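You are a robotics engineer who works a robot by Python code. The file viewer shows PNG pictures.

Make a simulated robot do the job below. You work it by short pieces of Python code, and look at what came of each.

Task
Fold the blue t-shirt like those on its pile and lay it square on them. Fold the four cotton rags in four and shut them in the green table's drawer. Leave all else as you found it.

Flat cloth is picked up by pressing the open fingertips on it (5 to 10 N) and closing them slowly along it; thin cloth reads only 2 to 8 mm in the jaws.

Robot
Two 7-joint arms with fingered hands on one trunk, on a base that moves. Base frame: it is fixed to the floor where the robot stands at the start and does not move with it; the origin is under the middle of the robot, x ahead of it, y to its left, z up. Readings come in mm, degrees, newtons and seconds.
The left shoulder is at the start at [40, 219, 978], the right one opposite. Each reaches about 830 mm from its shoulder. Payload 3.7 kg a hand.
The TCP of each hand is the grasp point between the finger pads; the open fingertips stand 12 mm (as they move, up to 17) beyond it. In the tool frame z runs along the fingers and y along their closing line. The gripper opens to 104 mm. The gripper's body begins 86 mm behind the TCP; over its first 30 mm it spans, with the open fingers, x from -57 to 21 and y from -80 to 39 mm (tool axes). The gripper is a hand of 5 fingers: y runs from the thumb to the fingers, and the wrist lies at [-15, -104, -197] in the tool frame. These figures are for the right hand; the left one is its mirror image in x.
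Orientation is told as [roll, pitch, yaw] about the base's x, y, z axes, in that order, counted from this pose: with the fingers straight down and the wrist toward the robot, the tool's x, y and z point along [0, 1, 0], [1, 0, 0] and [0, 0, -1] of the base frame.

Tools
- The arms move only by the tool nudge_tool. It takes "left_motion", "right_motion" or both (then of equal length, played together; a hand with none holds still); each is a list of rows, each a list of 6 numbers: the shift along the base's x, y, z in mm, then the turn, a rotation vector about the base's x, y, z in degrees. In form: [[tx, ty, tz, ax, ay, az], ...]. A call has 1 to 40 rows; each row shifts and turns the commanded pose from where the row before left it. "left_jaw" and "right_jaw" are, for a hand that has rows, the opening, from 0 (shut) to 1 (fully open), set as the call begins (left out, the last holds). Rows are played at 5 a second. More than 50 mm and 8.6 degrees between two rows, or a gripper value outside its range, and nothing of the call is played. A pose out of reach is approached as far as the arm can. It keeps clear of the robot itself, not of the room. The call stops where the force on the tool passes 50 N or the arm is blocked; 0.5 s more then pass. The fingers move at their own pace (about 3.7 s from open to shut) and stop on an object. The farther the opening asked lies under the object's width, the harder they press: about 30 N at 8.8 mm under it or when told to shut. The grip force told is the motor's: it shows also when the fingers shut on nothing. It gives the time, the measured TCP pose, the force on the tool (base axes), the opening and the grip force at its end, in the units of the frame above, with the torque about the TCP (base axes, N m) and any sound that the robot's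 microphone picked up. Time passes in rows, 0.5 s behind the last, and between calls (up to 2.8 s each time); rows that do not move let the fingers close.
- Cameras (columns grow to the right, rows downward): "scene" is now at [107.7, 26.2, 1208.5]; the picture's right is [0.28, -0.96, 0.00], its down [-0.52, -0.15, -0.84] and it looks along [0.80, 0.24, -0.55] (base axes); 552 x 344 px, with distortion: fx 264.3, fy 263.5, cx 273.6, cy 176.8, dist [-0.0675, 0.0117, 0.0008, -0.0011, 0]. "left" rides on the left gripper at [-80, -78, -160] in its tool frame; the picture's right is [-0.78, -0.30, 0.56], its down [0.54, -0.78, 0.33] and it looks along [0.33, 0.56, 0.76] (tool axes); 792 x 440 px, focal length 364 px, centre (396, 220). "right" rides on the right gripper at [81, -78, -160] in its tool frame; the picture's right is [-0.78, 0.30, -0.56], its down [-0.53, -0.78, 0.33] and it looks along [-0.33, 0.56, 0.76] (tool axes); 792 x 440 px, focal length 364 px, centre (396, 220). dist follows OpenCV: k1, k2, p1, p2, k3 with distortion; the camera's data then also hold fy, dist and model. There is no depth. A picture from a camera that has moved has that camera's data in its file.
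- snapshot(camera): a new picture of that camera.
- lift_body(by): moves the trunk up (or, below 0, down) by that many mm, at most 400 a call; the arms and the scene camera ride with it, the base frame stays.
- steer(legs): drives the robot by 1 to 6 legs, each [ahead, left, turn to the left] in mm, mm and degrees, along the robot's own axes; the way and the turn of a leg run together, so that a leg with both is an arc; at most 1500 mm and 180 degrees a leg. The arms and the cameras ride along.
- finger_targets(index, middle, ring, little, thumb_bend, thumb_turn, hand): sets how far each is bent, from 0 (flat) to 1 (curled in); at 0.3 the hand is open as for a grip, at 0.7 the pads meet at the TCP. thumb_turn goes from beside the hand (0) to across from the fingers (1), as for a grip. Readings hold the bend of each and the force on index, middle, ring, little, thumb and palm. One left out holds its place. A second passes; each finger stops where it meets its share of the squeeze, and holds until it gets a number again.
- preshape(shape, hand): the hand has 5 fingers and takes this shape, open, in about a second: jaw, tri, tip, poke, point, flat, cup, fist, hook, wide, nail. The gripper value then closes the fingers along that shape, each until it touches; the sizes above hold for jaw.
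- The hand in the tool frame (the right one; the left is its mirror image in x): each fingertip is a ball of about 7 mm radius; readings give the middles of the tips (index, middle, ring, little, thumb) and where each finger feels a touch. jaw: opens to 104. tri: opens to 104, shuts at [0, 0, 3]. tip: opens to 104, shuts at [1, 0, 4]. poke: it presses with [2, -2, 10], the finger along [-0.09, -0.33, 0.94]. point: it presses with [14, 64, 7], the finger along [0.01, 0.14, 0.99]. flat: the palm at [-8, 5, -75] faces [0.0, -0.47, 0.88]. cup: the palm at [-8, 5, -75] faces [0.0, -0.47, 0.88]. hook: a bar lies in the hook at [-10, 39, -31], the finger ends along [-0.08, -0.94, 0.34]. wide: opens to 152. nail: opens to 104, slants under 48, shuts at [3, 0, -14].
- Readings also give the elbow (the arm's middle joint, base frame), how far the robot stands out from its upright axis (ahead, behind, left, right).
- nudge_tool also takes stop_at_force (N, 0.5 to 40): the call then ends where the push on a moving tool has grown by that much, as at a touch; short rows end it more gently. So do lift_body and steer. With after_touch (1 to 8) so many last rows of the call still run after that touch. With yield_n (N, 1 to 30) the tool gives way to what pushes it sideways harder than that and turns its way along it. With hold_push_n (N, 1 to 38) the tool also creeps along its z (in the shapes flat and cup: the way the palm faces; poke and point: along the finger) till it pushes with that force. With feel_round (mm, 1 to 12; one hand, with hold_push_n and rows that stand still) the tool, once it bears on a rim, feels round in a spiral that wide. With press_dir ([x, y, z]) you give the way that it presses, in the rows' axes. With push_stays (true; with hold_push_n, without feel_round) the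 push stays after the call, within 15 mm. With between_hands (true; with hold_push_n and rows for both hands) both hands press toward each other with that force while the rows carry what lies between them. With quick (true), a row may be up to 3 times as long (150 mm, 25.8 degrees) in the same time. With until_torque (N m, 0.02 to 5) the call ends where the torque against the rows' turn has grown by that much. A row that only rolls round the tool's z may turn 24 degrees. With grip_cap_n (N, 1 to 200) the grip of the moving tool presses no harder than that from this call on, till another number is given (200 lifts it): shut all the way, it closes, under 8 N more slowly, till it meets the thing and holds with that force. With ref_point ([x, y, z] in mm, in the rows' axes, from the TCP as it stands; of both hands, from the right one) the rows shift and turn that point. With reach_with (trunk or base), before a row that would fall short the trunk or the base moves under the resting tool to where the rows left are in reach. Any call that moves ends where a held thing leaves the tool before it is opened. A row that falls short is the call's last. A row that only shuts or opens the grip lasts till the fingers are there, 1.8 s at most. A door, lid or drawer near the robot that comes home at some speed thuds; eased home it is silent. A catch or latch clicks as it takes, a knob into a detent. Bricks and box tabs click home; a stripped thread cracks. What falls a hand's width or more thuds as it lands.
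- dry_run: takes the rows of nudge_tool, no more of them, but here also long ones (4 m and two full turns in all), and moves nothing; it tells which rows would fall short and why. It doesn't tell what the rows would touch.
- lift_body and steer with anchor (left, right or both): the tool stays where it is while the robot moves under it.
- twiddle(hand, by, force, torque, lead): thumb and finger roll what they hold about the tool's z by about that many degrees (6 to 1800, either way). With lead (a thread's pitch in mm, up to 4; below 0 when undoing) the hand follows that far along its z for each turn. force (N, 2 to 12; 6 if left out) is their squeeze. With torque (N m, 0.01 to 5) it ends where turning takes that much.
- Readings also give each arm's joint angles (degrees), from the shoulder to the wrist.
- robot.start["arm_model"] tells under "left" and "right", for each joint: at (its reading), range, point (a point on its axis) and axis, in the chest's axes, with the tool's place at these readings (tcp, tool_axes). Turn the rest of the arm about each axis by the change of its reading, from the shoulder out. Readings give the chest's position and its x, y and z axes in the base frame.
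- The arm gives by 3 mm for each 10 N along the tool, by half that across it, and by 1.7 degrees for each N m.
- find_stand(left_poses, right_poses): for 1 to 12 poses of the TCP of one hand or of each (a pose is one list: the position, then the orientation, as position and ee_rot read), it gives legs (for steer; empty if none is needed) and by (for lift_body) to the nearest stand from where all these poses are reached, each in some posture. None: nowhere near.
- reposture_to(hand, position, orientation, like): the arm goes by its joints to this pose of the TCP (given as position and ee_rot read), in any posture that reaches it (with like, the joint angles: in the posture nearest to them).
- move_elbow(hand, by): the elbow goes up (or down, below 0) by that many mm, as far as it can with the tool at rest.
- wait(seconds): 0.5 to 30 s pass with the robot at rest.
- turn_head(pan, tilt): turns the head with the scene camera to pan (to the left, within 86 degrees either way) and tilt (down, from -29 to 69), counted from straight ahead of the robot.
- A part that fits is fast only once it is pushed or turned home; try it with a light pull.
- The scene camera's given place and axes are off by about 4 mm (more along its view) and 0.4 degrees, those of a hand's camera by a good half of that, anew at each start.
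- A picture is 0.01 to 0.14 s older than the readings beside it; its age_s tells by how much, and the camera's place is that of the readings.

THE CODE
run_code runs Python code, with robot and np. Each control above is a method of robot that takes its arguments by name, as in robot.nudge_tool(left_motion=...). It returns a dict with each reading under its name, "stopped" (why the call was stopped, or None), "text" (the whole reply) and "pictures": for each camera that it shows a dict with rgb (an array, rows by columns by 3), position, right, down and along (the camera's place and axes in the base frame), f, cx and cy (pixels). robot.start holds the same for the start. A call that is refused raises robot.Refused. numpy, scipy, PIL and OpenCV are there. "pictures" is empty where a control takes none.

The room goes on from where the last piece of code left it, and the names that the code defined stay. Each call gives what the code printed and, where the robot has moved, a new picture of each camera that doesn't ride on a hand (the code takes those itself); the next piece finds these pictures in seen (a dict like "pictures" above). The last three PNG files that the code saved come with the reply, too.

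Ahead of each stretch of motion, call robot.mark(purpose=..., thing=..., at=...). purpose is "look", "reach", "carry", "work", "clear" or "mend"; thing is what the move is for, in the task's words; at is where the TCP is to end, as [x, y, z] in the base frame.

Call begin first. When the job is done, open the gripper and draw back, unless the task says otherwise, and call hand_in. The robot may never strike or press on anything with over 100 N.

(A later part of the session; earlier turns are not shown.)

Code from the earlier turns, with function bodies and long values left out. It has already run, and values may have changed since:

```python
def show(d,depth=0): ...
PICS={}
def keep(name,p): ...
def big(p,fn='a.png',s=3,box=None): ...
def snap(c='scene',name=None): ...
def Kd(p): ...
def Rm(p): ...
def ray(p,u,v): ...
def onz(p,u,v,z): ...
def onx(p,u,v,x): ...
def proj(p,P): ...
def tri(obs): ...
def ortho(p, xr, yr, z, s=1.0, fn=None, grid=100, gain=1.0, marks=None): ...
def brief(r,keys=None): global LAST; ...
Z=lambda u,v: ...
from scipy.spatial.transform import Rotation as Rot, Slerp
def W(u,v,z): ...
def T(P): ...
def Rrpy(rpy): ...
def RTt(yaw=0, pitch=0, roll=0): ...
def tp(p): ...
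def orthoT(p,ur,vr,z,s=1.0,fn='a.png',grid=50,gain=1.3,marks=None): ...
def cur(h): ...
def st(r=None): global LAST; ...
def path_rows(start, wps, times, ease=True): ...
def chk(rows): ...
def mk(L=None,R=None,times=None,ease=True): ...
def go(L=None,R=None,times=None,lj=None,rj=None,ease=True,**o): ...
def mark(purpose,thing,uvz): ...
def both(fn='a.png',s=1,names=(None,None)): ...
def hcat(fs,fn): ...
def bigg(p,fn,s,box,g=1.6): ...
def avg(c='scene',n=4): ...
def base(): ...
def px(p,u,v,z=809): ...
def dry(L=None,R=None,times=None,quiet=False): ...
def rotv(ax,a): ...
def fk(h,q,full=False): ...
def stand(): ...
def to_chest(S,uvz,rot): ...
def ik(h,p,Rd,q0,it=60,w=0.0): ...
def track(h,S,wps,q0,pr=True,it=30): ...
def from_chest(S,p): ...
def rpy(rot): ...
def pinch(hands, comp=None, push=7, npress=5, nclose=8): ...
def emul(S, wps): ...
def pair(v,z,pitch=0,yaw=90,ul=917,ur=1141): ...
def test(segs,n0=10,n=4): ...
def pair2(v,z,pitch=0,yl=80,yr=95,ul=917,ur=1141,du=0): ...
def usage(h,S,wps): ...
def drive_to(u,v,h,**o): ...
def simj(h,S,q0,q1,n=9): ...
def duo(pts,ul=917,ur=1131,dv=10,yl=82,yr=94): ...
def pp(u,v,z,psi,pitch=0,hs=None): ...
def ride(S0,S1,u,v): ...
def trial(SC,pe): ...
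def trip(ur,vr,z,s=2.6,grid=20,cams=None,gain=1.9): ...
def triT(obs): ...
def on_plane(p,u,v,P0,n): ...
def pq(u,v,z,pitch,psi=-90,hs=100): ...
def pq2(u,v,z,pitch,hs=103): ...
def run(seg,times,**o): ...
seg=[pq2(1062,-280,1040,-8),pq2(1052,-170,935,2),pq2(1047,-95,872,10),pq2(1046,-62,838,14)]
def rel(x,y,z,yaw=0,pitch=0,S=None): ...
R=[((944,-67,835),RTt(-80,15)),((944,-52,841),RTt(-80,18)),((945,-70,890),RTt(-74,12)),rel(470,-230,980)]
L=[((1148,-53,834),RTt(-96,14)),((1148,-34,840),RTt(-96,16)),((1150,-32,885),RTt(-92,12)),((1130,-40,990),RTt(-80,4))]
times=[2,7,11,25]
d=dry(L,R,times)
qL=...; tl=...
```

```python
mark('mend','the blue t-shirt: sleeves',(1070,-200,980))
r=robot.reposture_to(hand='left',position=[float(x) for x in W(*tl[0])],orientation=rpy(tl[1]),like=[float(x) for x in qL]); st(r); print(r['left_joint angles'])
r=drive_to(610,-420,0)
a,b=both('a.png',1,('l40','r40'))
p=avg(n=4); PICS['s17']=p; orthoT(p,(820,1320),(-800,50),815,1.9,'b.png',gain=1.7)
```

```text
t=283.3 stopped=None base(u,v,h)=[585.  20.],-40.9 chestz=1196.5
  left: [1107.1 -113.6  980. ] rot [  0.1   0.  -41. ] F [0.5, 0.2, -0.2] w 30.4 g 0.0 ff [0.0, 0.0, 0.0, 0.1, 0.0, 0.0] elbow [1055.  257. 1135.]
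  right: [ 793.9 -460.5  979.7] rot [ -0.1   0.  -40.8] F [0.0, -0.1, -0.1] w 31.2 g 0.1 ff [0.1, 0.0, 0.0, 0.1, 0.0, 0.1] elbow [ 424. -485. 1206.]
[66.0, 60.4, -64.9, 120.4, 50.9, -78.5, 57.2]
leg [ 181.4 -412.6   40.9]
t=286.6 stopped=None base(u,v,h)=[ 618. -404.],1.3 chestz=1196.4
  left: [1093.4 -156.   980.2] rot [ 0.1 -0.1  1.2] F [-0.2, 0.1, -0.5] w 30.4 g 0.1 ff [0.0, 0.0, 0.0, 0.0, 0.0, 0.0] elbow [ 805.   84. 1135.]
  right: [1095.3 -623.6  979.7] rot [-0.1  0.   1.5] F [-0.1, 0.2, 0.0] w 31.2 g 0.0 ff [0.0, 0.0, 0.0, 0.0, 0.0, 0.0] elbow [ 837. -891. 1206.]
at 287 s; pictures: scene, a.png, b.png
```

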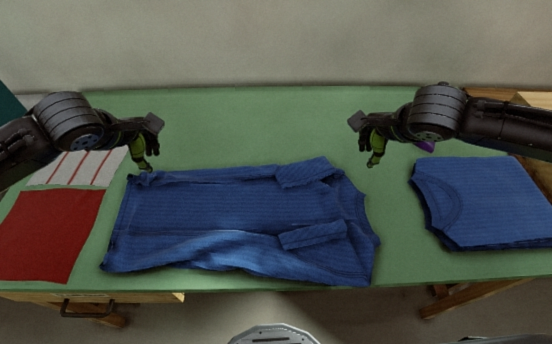

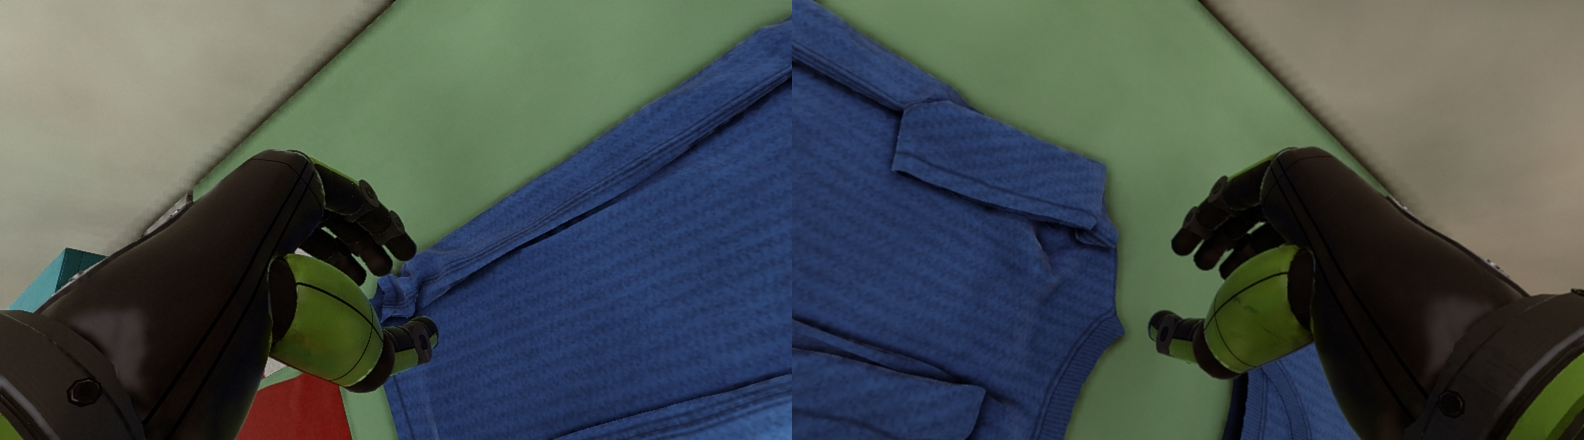

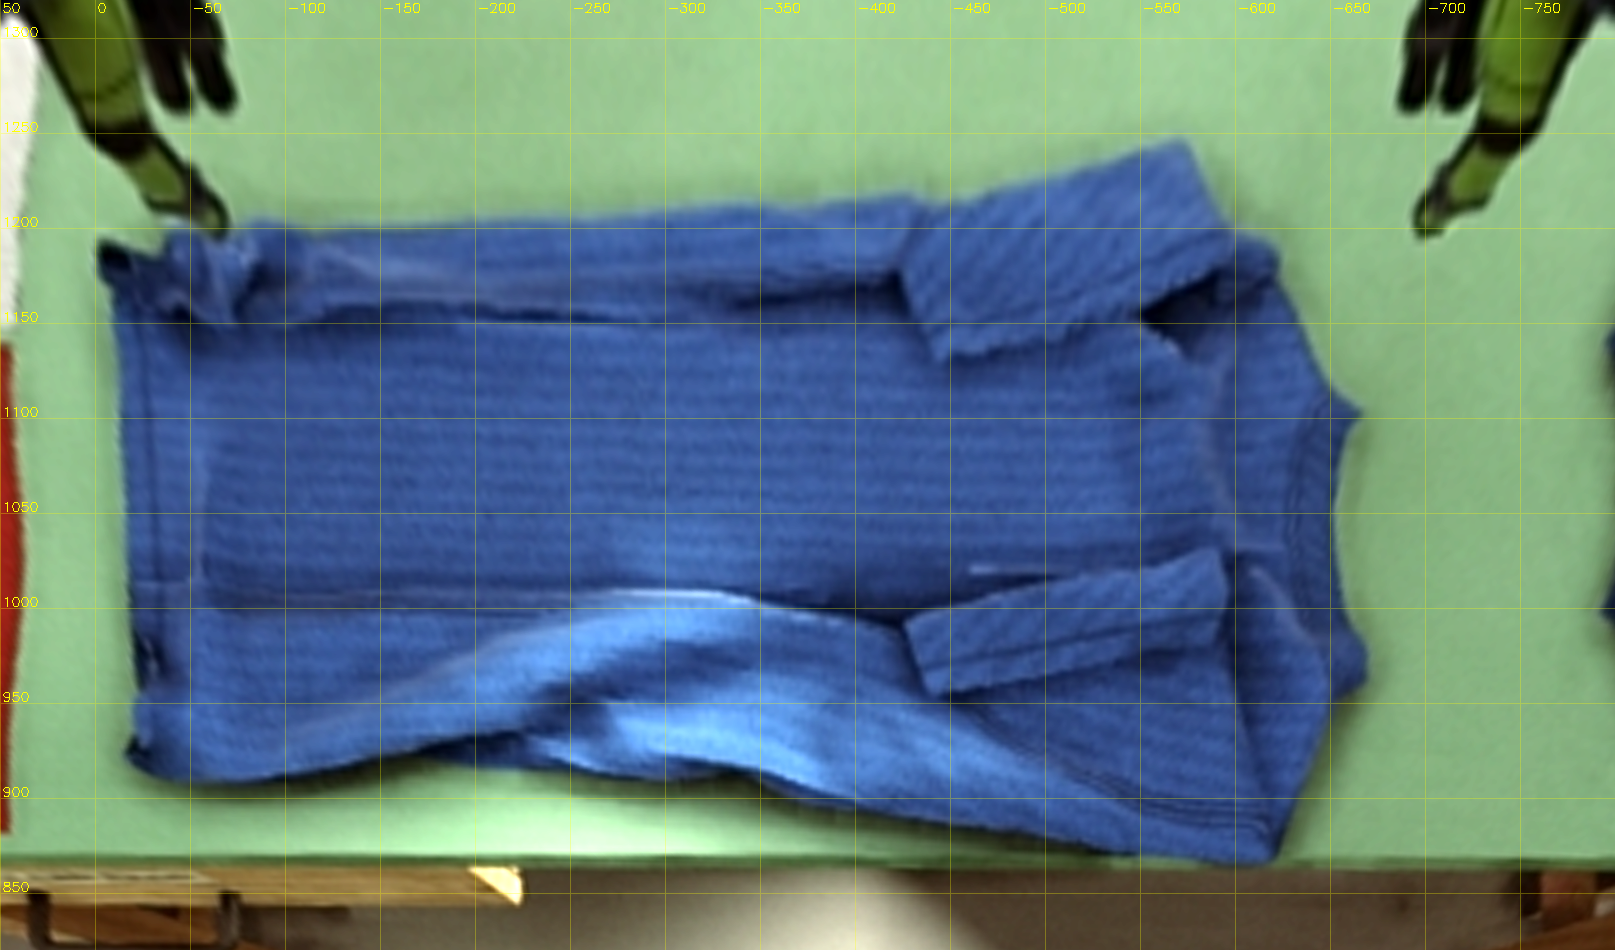

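```python
print(stand(), cur('left'), cur('right'))
p=avg('scene',4); PICS['s18']=p
bigg(p,'a.png',2.5,None,1.0) if False else None
import inspect
```

```text
(np.float64(619.4145424677712), np.float64(-407.5593141856061), 1.2999999999999998, np.float64(1196.3999999999999)) (array([1101.9,  -75.5,  980.2]), Rotation.from_matrix(array([[ 0.99556045, -0.0941112 , -0.00157333],
                            [ 0.09410817,  0.99556016, -0.00190183],
                            [ 0.00174533,  0.00174533,  0.99999695]]))) (array([1138. , -541.7,  979.7]), Rotation.from_matrix(array([[ 9.95055570e-01, -9.93195985e-02, -1.73345577e-04],
                            [ 9.93197497e-02,  9.95054054e-01,  1.73669871e-03],
                            [ 1.35525272e-20, -1.74532837e-03,  9.99998477e-01]])))
at 287 s; pictures: none, as the robot has not moved
```

```python
p=PICS['s18']
bigg(p,'a.png',2.5,(0,0,552,344),1.3)
orthoT(p,(820,1320),(-760,60),812,1.7,'b.png',grid=50,gain=1.7)
l,r=both('c.png',1)
```

```text
at 287 s; pictures: a.png, b.png, c.png
```

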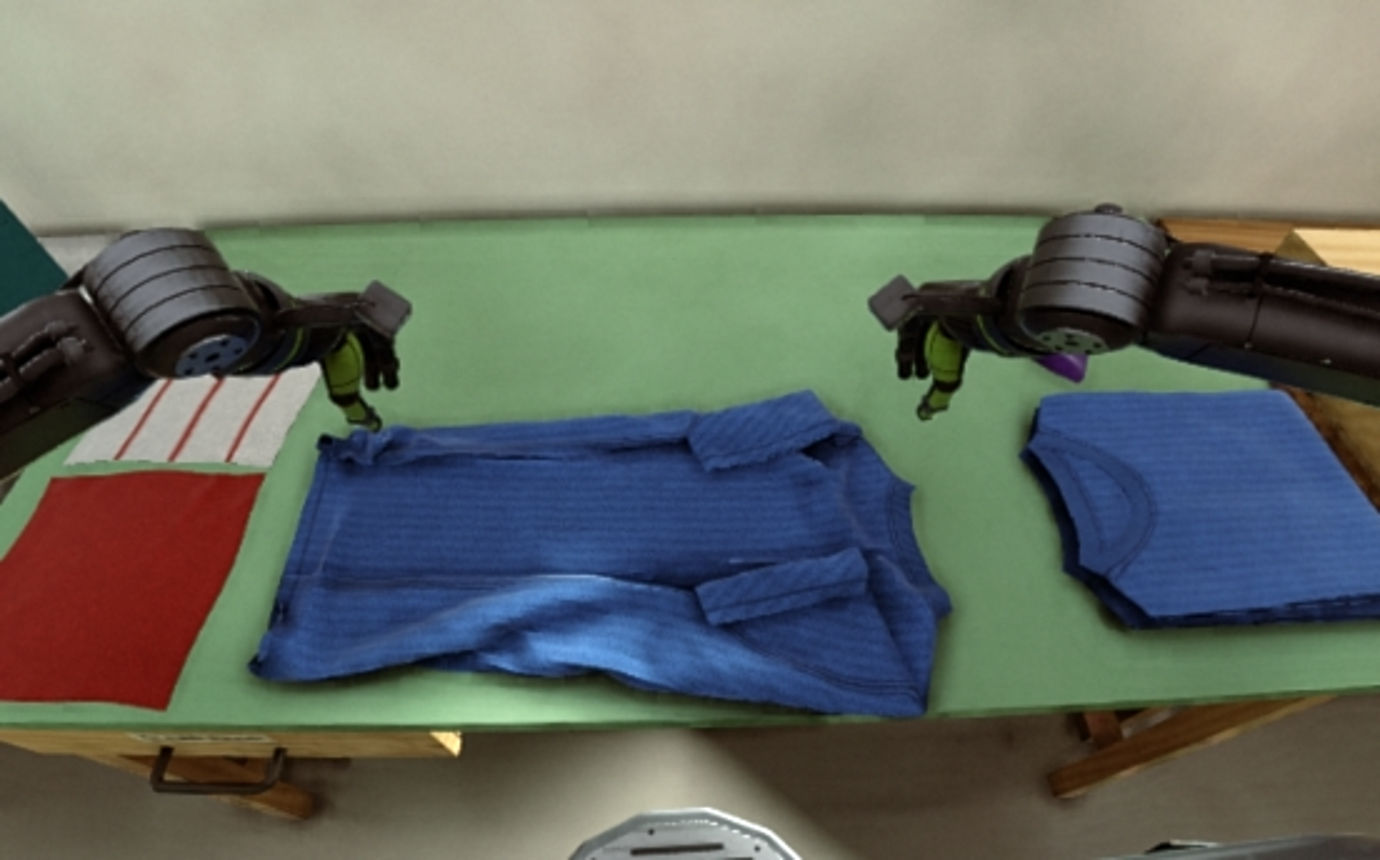

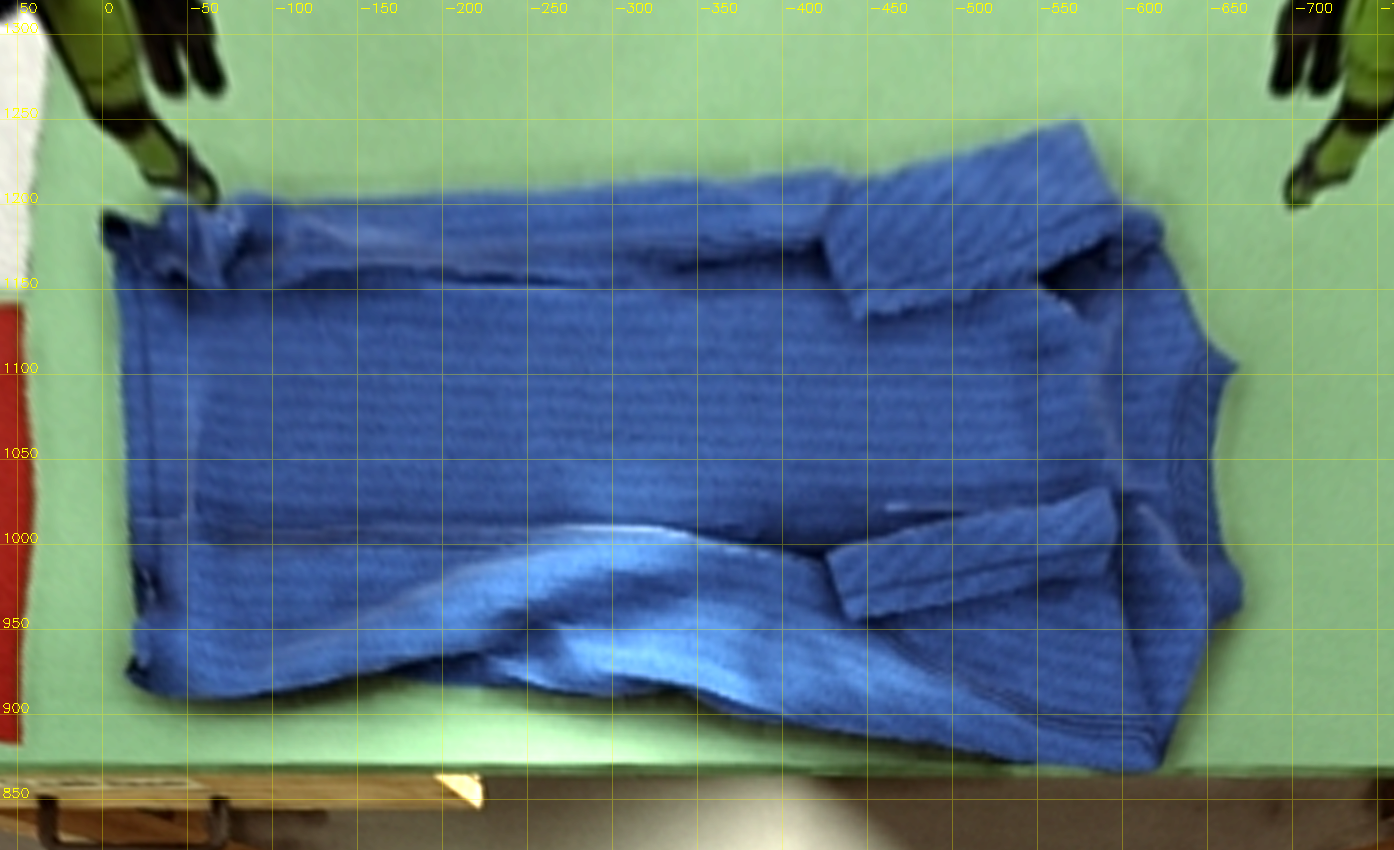

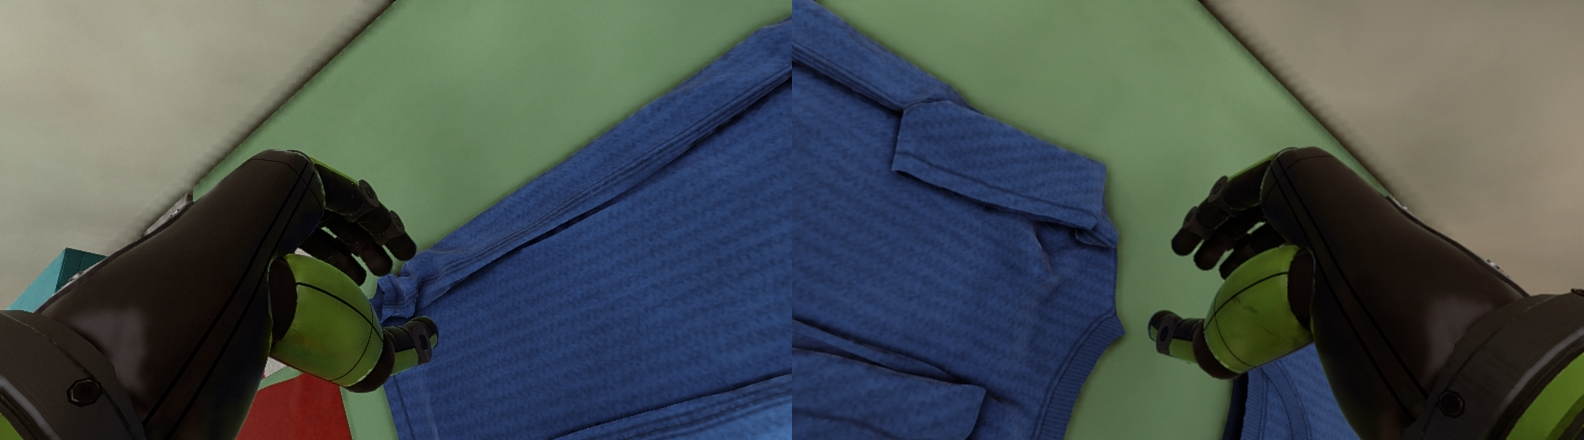

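```python
l=avg('left',4); r=avg('right',4); PICS['l41']=l; PICS['r41']=r
bigg(l,'a.png',3.2,(340,0,792,440),2.2)
bigg(r,'b.png',3.2,(0,0,420,440),2.2)
bigg(PICS['s18'],'c.png',4.8,(90,145,390,300),1.8)
```

```text
at 287 s; pictures: a.png, b.png, c.png
```

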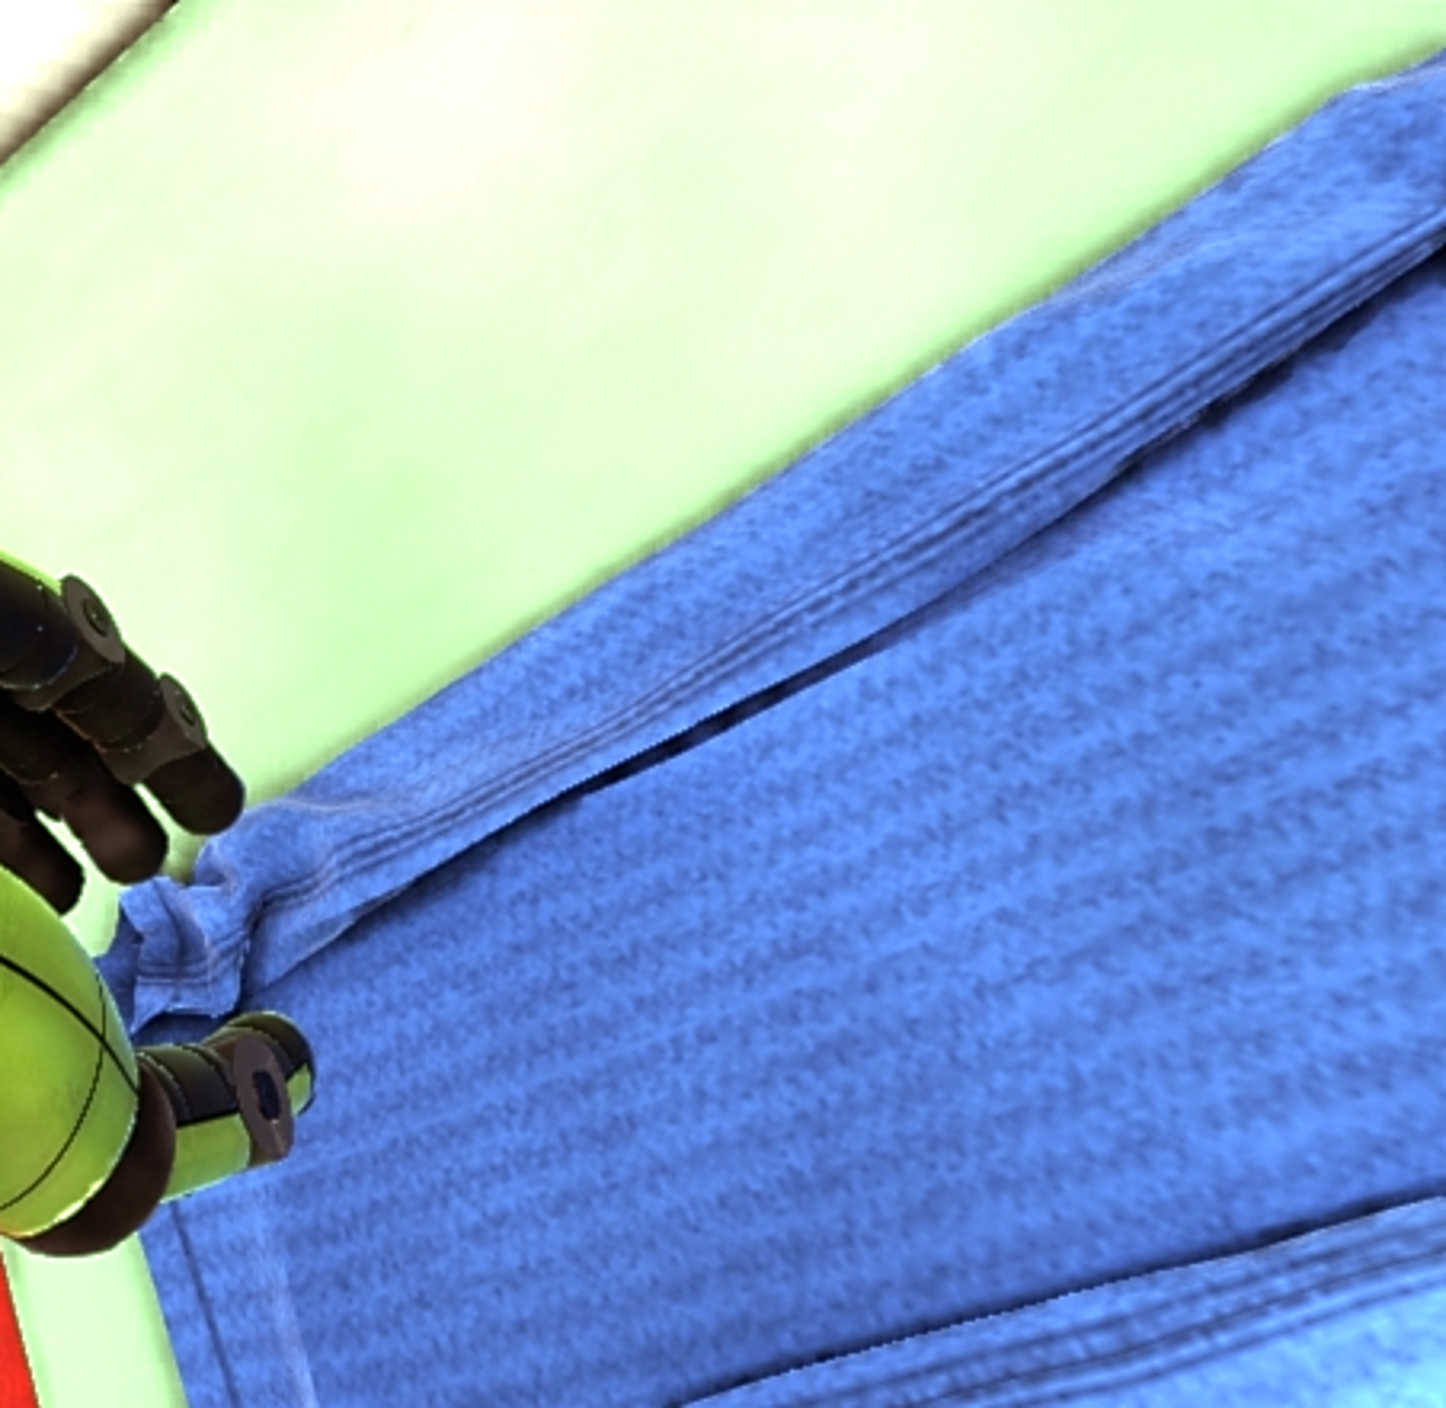

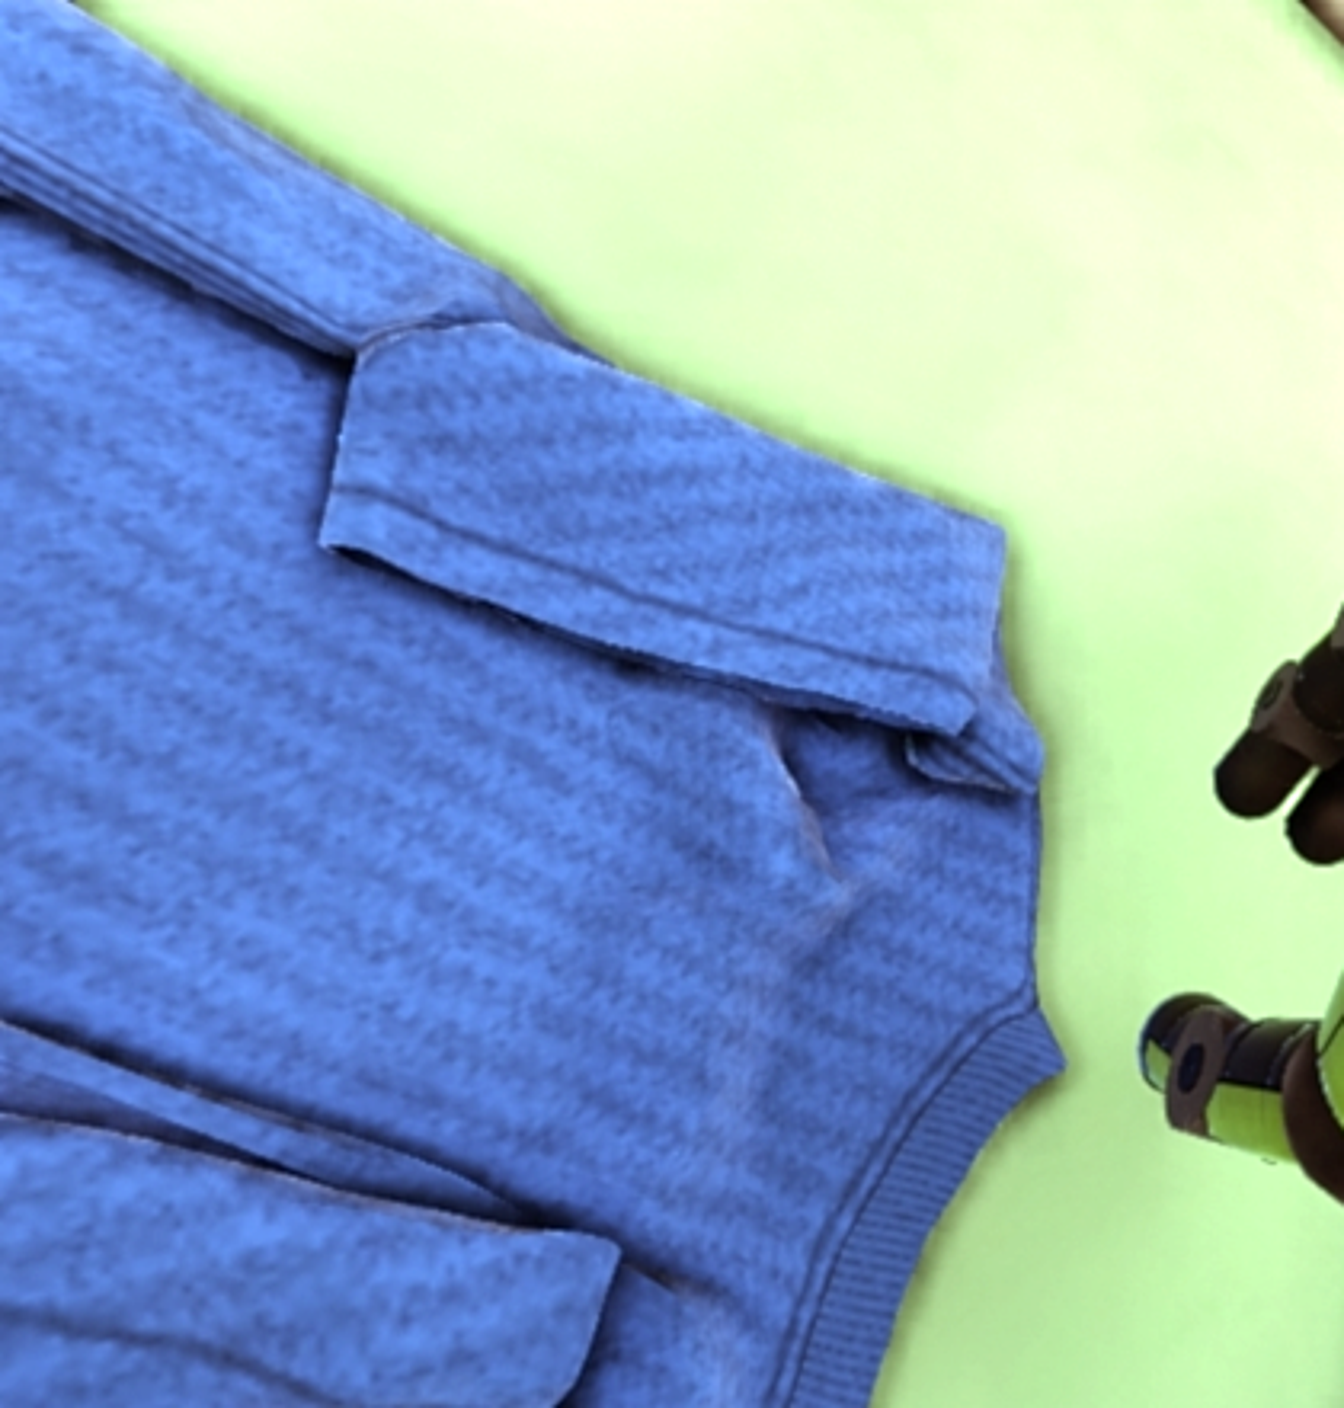

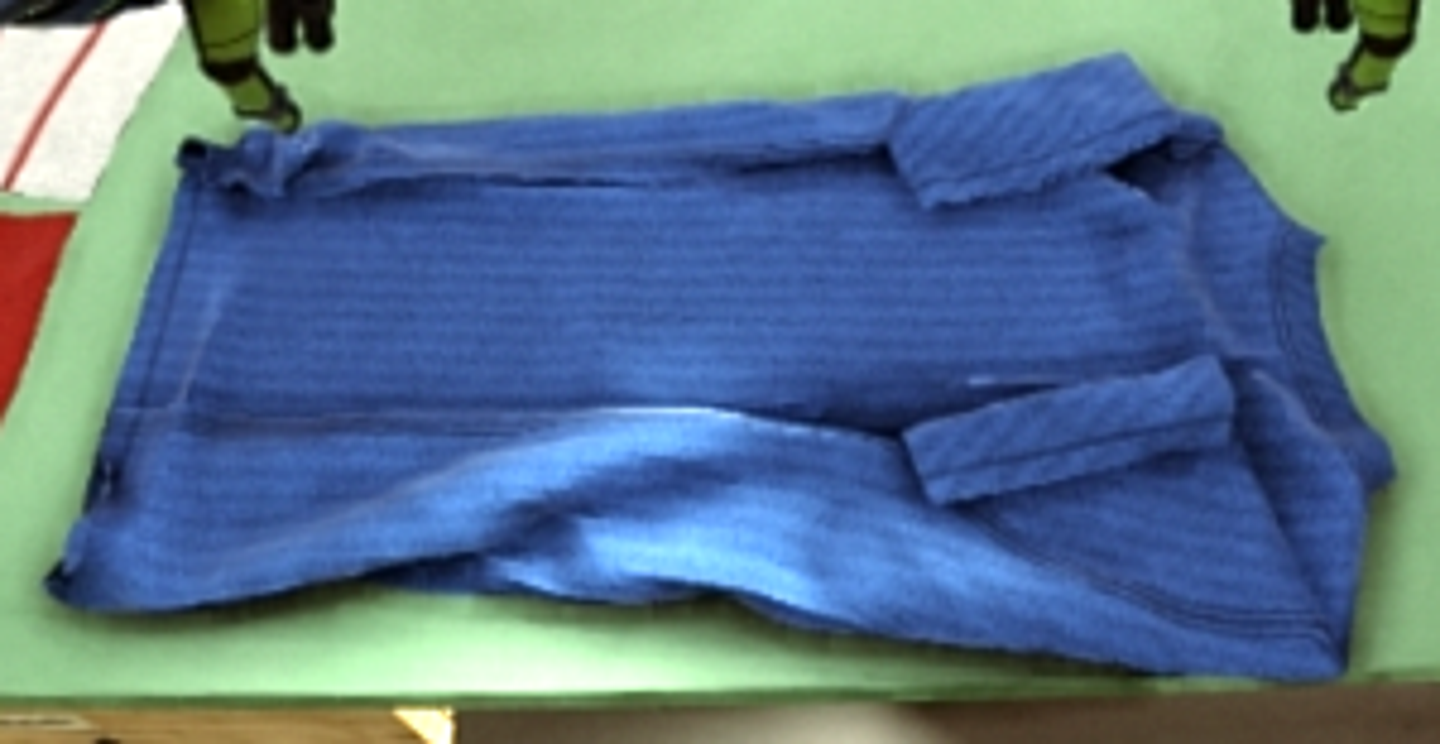

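```python
s=PICS['s18']; r=PICS['r41']; l=PICS['l41']
def S(x,y): return (s,x/4.8+90-0.5,y/4.8+145-0.5)
def Rr(x,y): return (r,x/3.2-0.5,y/3.2-0.5)
def Ll(x,y): return (l,x/3.2+340-0.5,y/3.2-0.5)
for n,o in dict(cuff_low=[S(925,207),Rr(322,543)],cuff_top=[S(1183,130),Rr(963,733)],outer_top=[S(1120,53),Rr(1003,527)],near_fold=[S(1215,355),Rr(620,1245)],armpit=[S(890,145),Rr(357,355)],collar=[S(1326,240),Rr(1066,1070)],sh=[S(1224,135),Rr(1042,790)],hemc=[S(280,195),Ll(240,1010)]).items():
    print(n,triT(o))
```

```text
cuff_low (array([1127., -443.,  821.]), [array([-0.1, -0.1]), array([0.1, 0.4])])
cuff_top (array([1166., -591.,  838.]), [array([-0.5, -0.3]), array([0.8, 1.6])])
outer_top (array([1250., -571.,  812.]), [array([-0.3, -0.4]), array([0.1, 1.6])])
near_fold (array([1023., -584.,  832.]), [array([-0.4, -0.1]), array([1. , 1.1])])
armpit (array([1164., -423.,  834.]), [array([-0.4, -0.7]), array([-0.1,  3.1])])
collar (array([1108., -670.,  807.]), [array([-0.,  0.]), array([0., 0.])])
sh (array([1173., -621.,  823.]), [array([0., 0.]), array([-0. , -0.1])])
hemc (array([1127.,  -89.,  844.]), [array([0.1, 0. ]), array([-0.3,  0.2])])
at 287 s; pictures: none, as the robot has not moved
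```

```python
L=[((1125,-95,950),RTt(0,0)),((1135,-70,925),RTt(0,0)),((1137,-66,920),RTt(0,0))]
R=[((960,-585,890),RTt(0,8)),((925,-570,850),RTt(0,10)),((923,-568,838),RTt(0,10))]
d=dry(L,R,[7,10,12])
```

```text
{'left_motion': (14.2, 0.2), 'right_motion': (27.6, 1.2)} every row is in reach
at 287 s; pictures: scene
```

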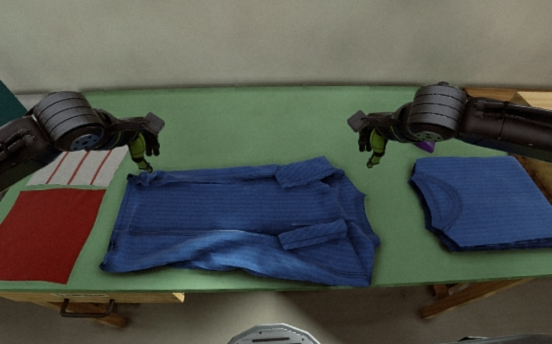

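```python
mark('reach','blue t-shirt: near sleeve',(923,-568,845))
L=[((1120,-100,955),RTt(0,0)),((1128,-75,935),RTt(0,0)),((1130,-70,930),RTt(0,0))]
R=[((965,-587,900),RTt(0,8)),((928,-571,858),RTt(0,10)),((923,-568,846),RTt(0,10))]
go(L,R,[7,10,12],lj=0.4,rj=0.05)
l,r=both('c.png',1,('l42','r42'))
bigg(l,'a.png',3,(250,60,650,440),2.2)
bigg(r,'b.png',2.4,(0,0,560,440),2.2)
```

```text
t=290.1 stopped=None base(u,v,h)=[ 618. -404.],1.3 chestz=1197.1
  left: [1129.9  -70.1  930. ] rot [0.1 0.2 0.3] F [0.0, -0.1, -0.4] w 40.4 g 0.1 ff [0.1, 0.0, 0.0, 0.1, 0.0, 0.0] elbow [ 774.   99. 1132.]
  right: [ 922.8 -567.   846.5] rot [ 0.1 10.   0. ] F [0.3, -0.4, 0.1] w 5.6 g 0.0 ff [0.0, 0.1, 0.0, 0.0, 0.0, 0.1] elbow [ 859. -867. 1133.]
  >> left joints allow a turn about the tool's z of: [180.0, -150.0]
  >> right joints allow a turn about the tool's z of: [70.0, -60.0]
at 290 s; pictures: scene, c.png, a.png, b.png
```

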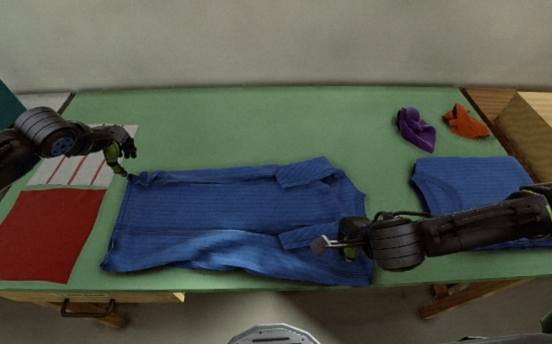

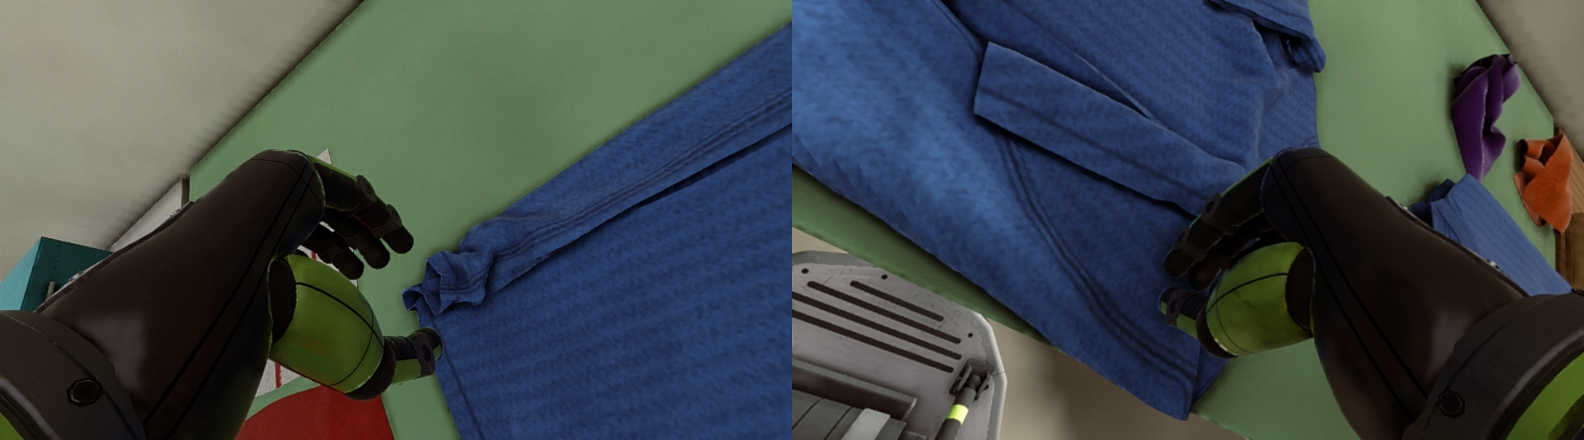

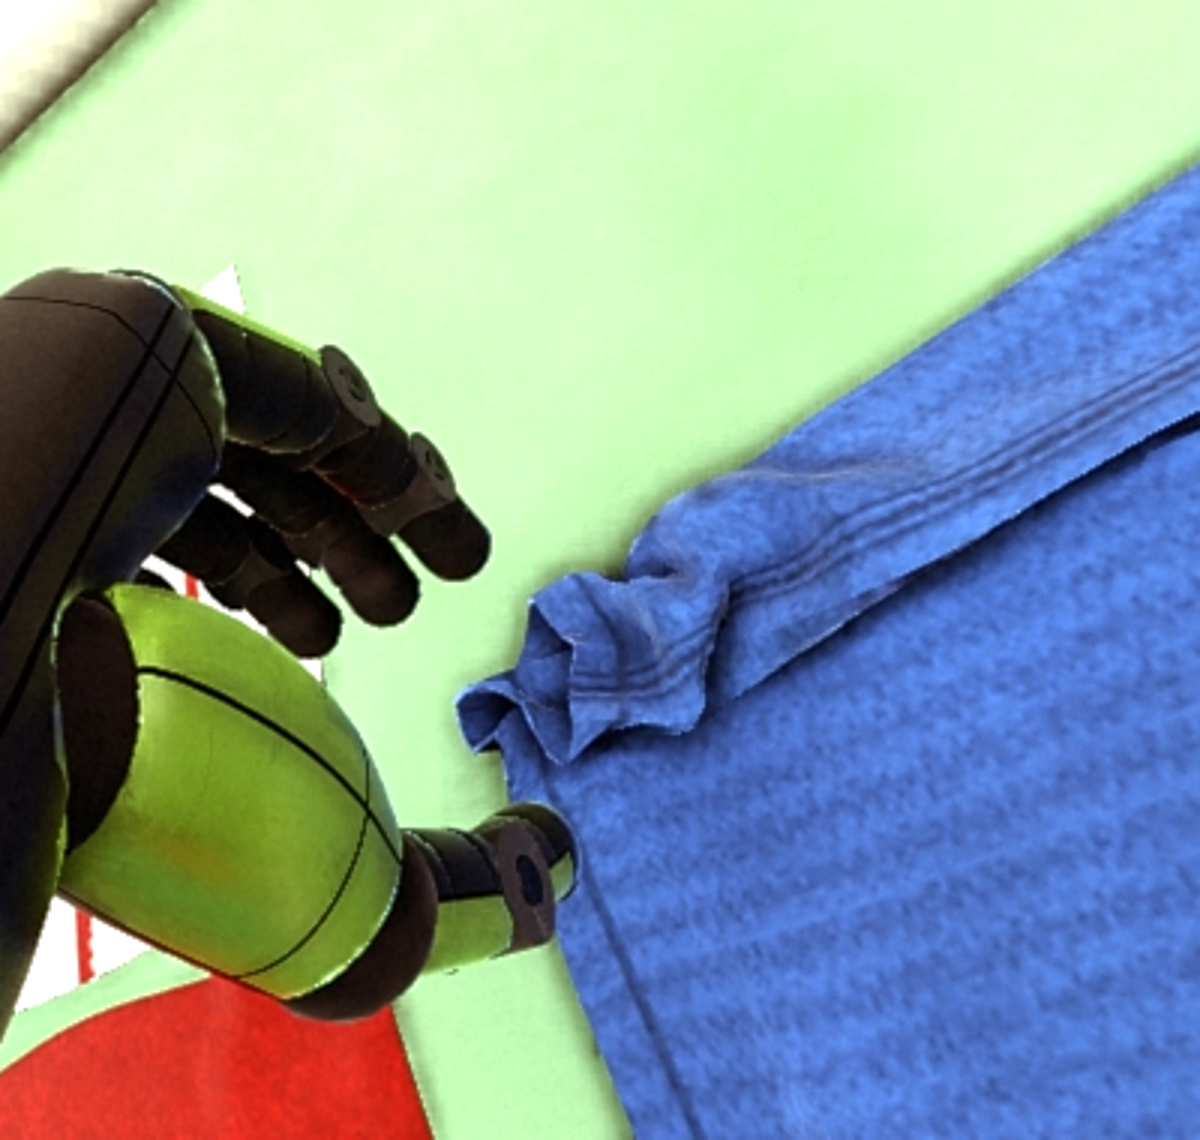

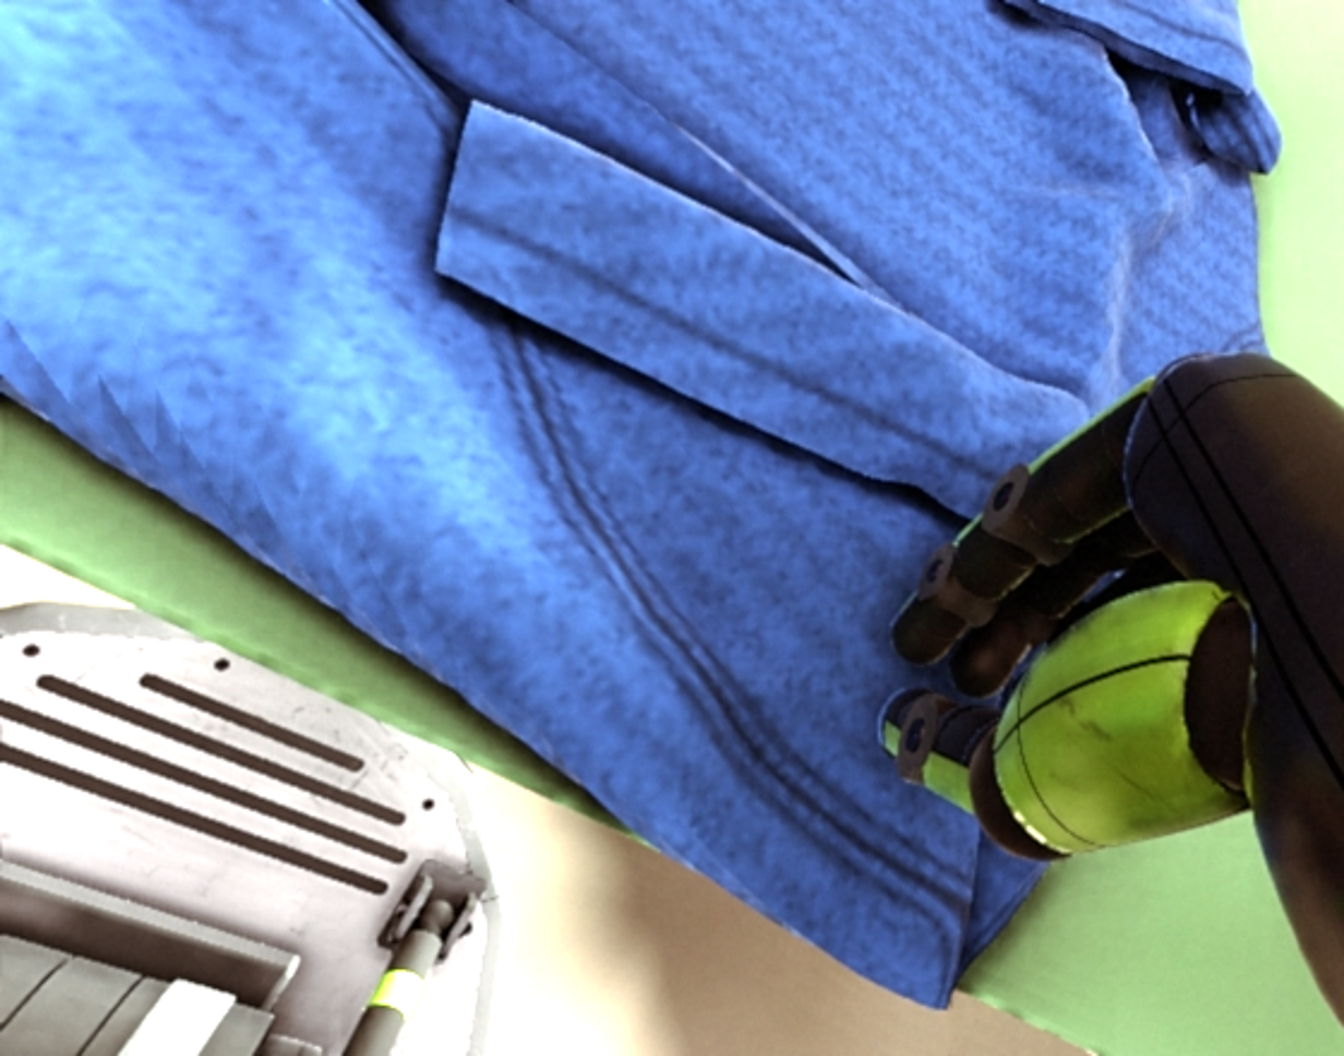

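```python
l2=PICS['l42']; l1=PICS['l41']
def L2(x,y): return (l2,x/3+250-.5,y/3+60-.5)
def L1(x,y): return (l1,x/3.2+340-.5,y/3.2-.5)
for n,o in dict(seamend=[L2(570,692),L1(137,978)],c1=[L2(563,765),L1(135,1033)],c2=[L2(697,728),L1(238,1008)],c3=[L2(533,600),L1(122,895)],kink=[L2(725,595),L1(255,912)]).items(): print(n,triT(o))
mark('work','blue t-shirt: draw the near sleeve inward',(986,-546,825))
R=[((925,-567,825),RTt(0,10)),((986,-546,824),RTt(0,10))]
go(None,R,[3,9])
r=snap('right','r43'); bigg(r,'b.png',2.4,(0,0,560,440),2.2)
p=avg('scene',3); orthoT(p,(820,1320),(-760,60),812,1.7,'a.png',grid=50,gain=1.7)
```

```text
seamend (array([1159.,  -50.,  830.]), [array([-0.1, -0.2]), array([0. , 0.1])])
c1 (array([1148.,  -35.,  815.]), [array([-0.2, -0.9]), array([0.1, 0.7])])
c2 (array([1140.,  -72.,  812.]), [array([-0.1, -0.5]), array([0.1, 0.4])])
c3 (array([1196.,  -44.,  815.]), [array([-0.2, -0.4]), array([0.1, 0.3])])
kink (array([1158.,  -99.,  833.]), [array([0.6, 1.3]), array([-0.4, -1. ])])
t=292.8 stopped=None base(u,v,h)=[ 618. -404.],1.3 chestz=1196.2
  left: [1129.9  -69.8  930. ] rot [0.1 0.2 0.3] F [-0.1, -0.3, -0.7] w 40.4 g 0.1 ff [0.0, 0.0, 0.0, 0.0, 0.0, 0.0] elbow [ 774.   98. 1131.]
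  right: [ 986.1 -546.1  823.8] rot [ 0.1 10.1 -0. ] F [-0.1, -0.1, 0.4] w 6.4 g 0.0 ff [0.1, 0.0, 0.0, 0.1, 0.0, 0.1] elbow [ 887. -840. 1128.]
  >> right joints allow a turn about the tool's z of: [90.0, -50.0]
at 293 s; pictures: scene, b.png, a.png
```

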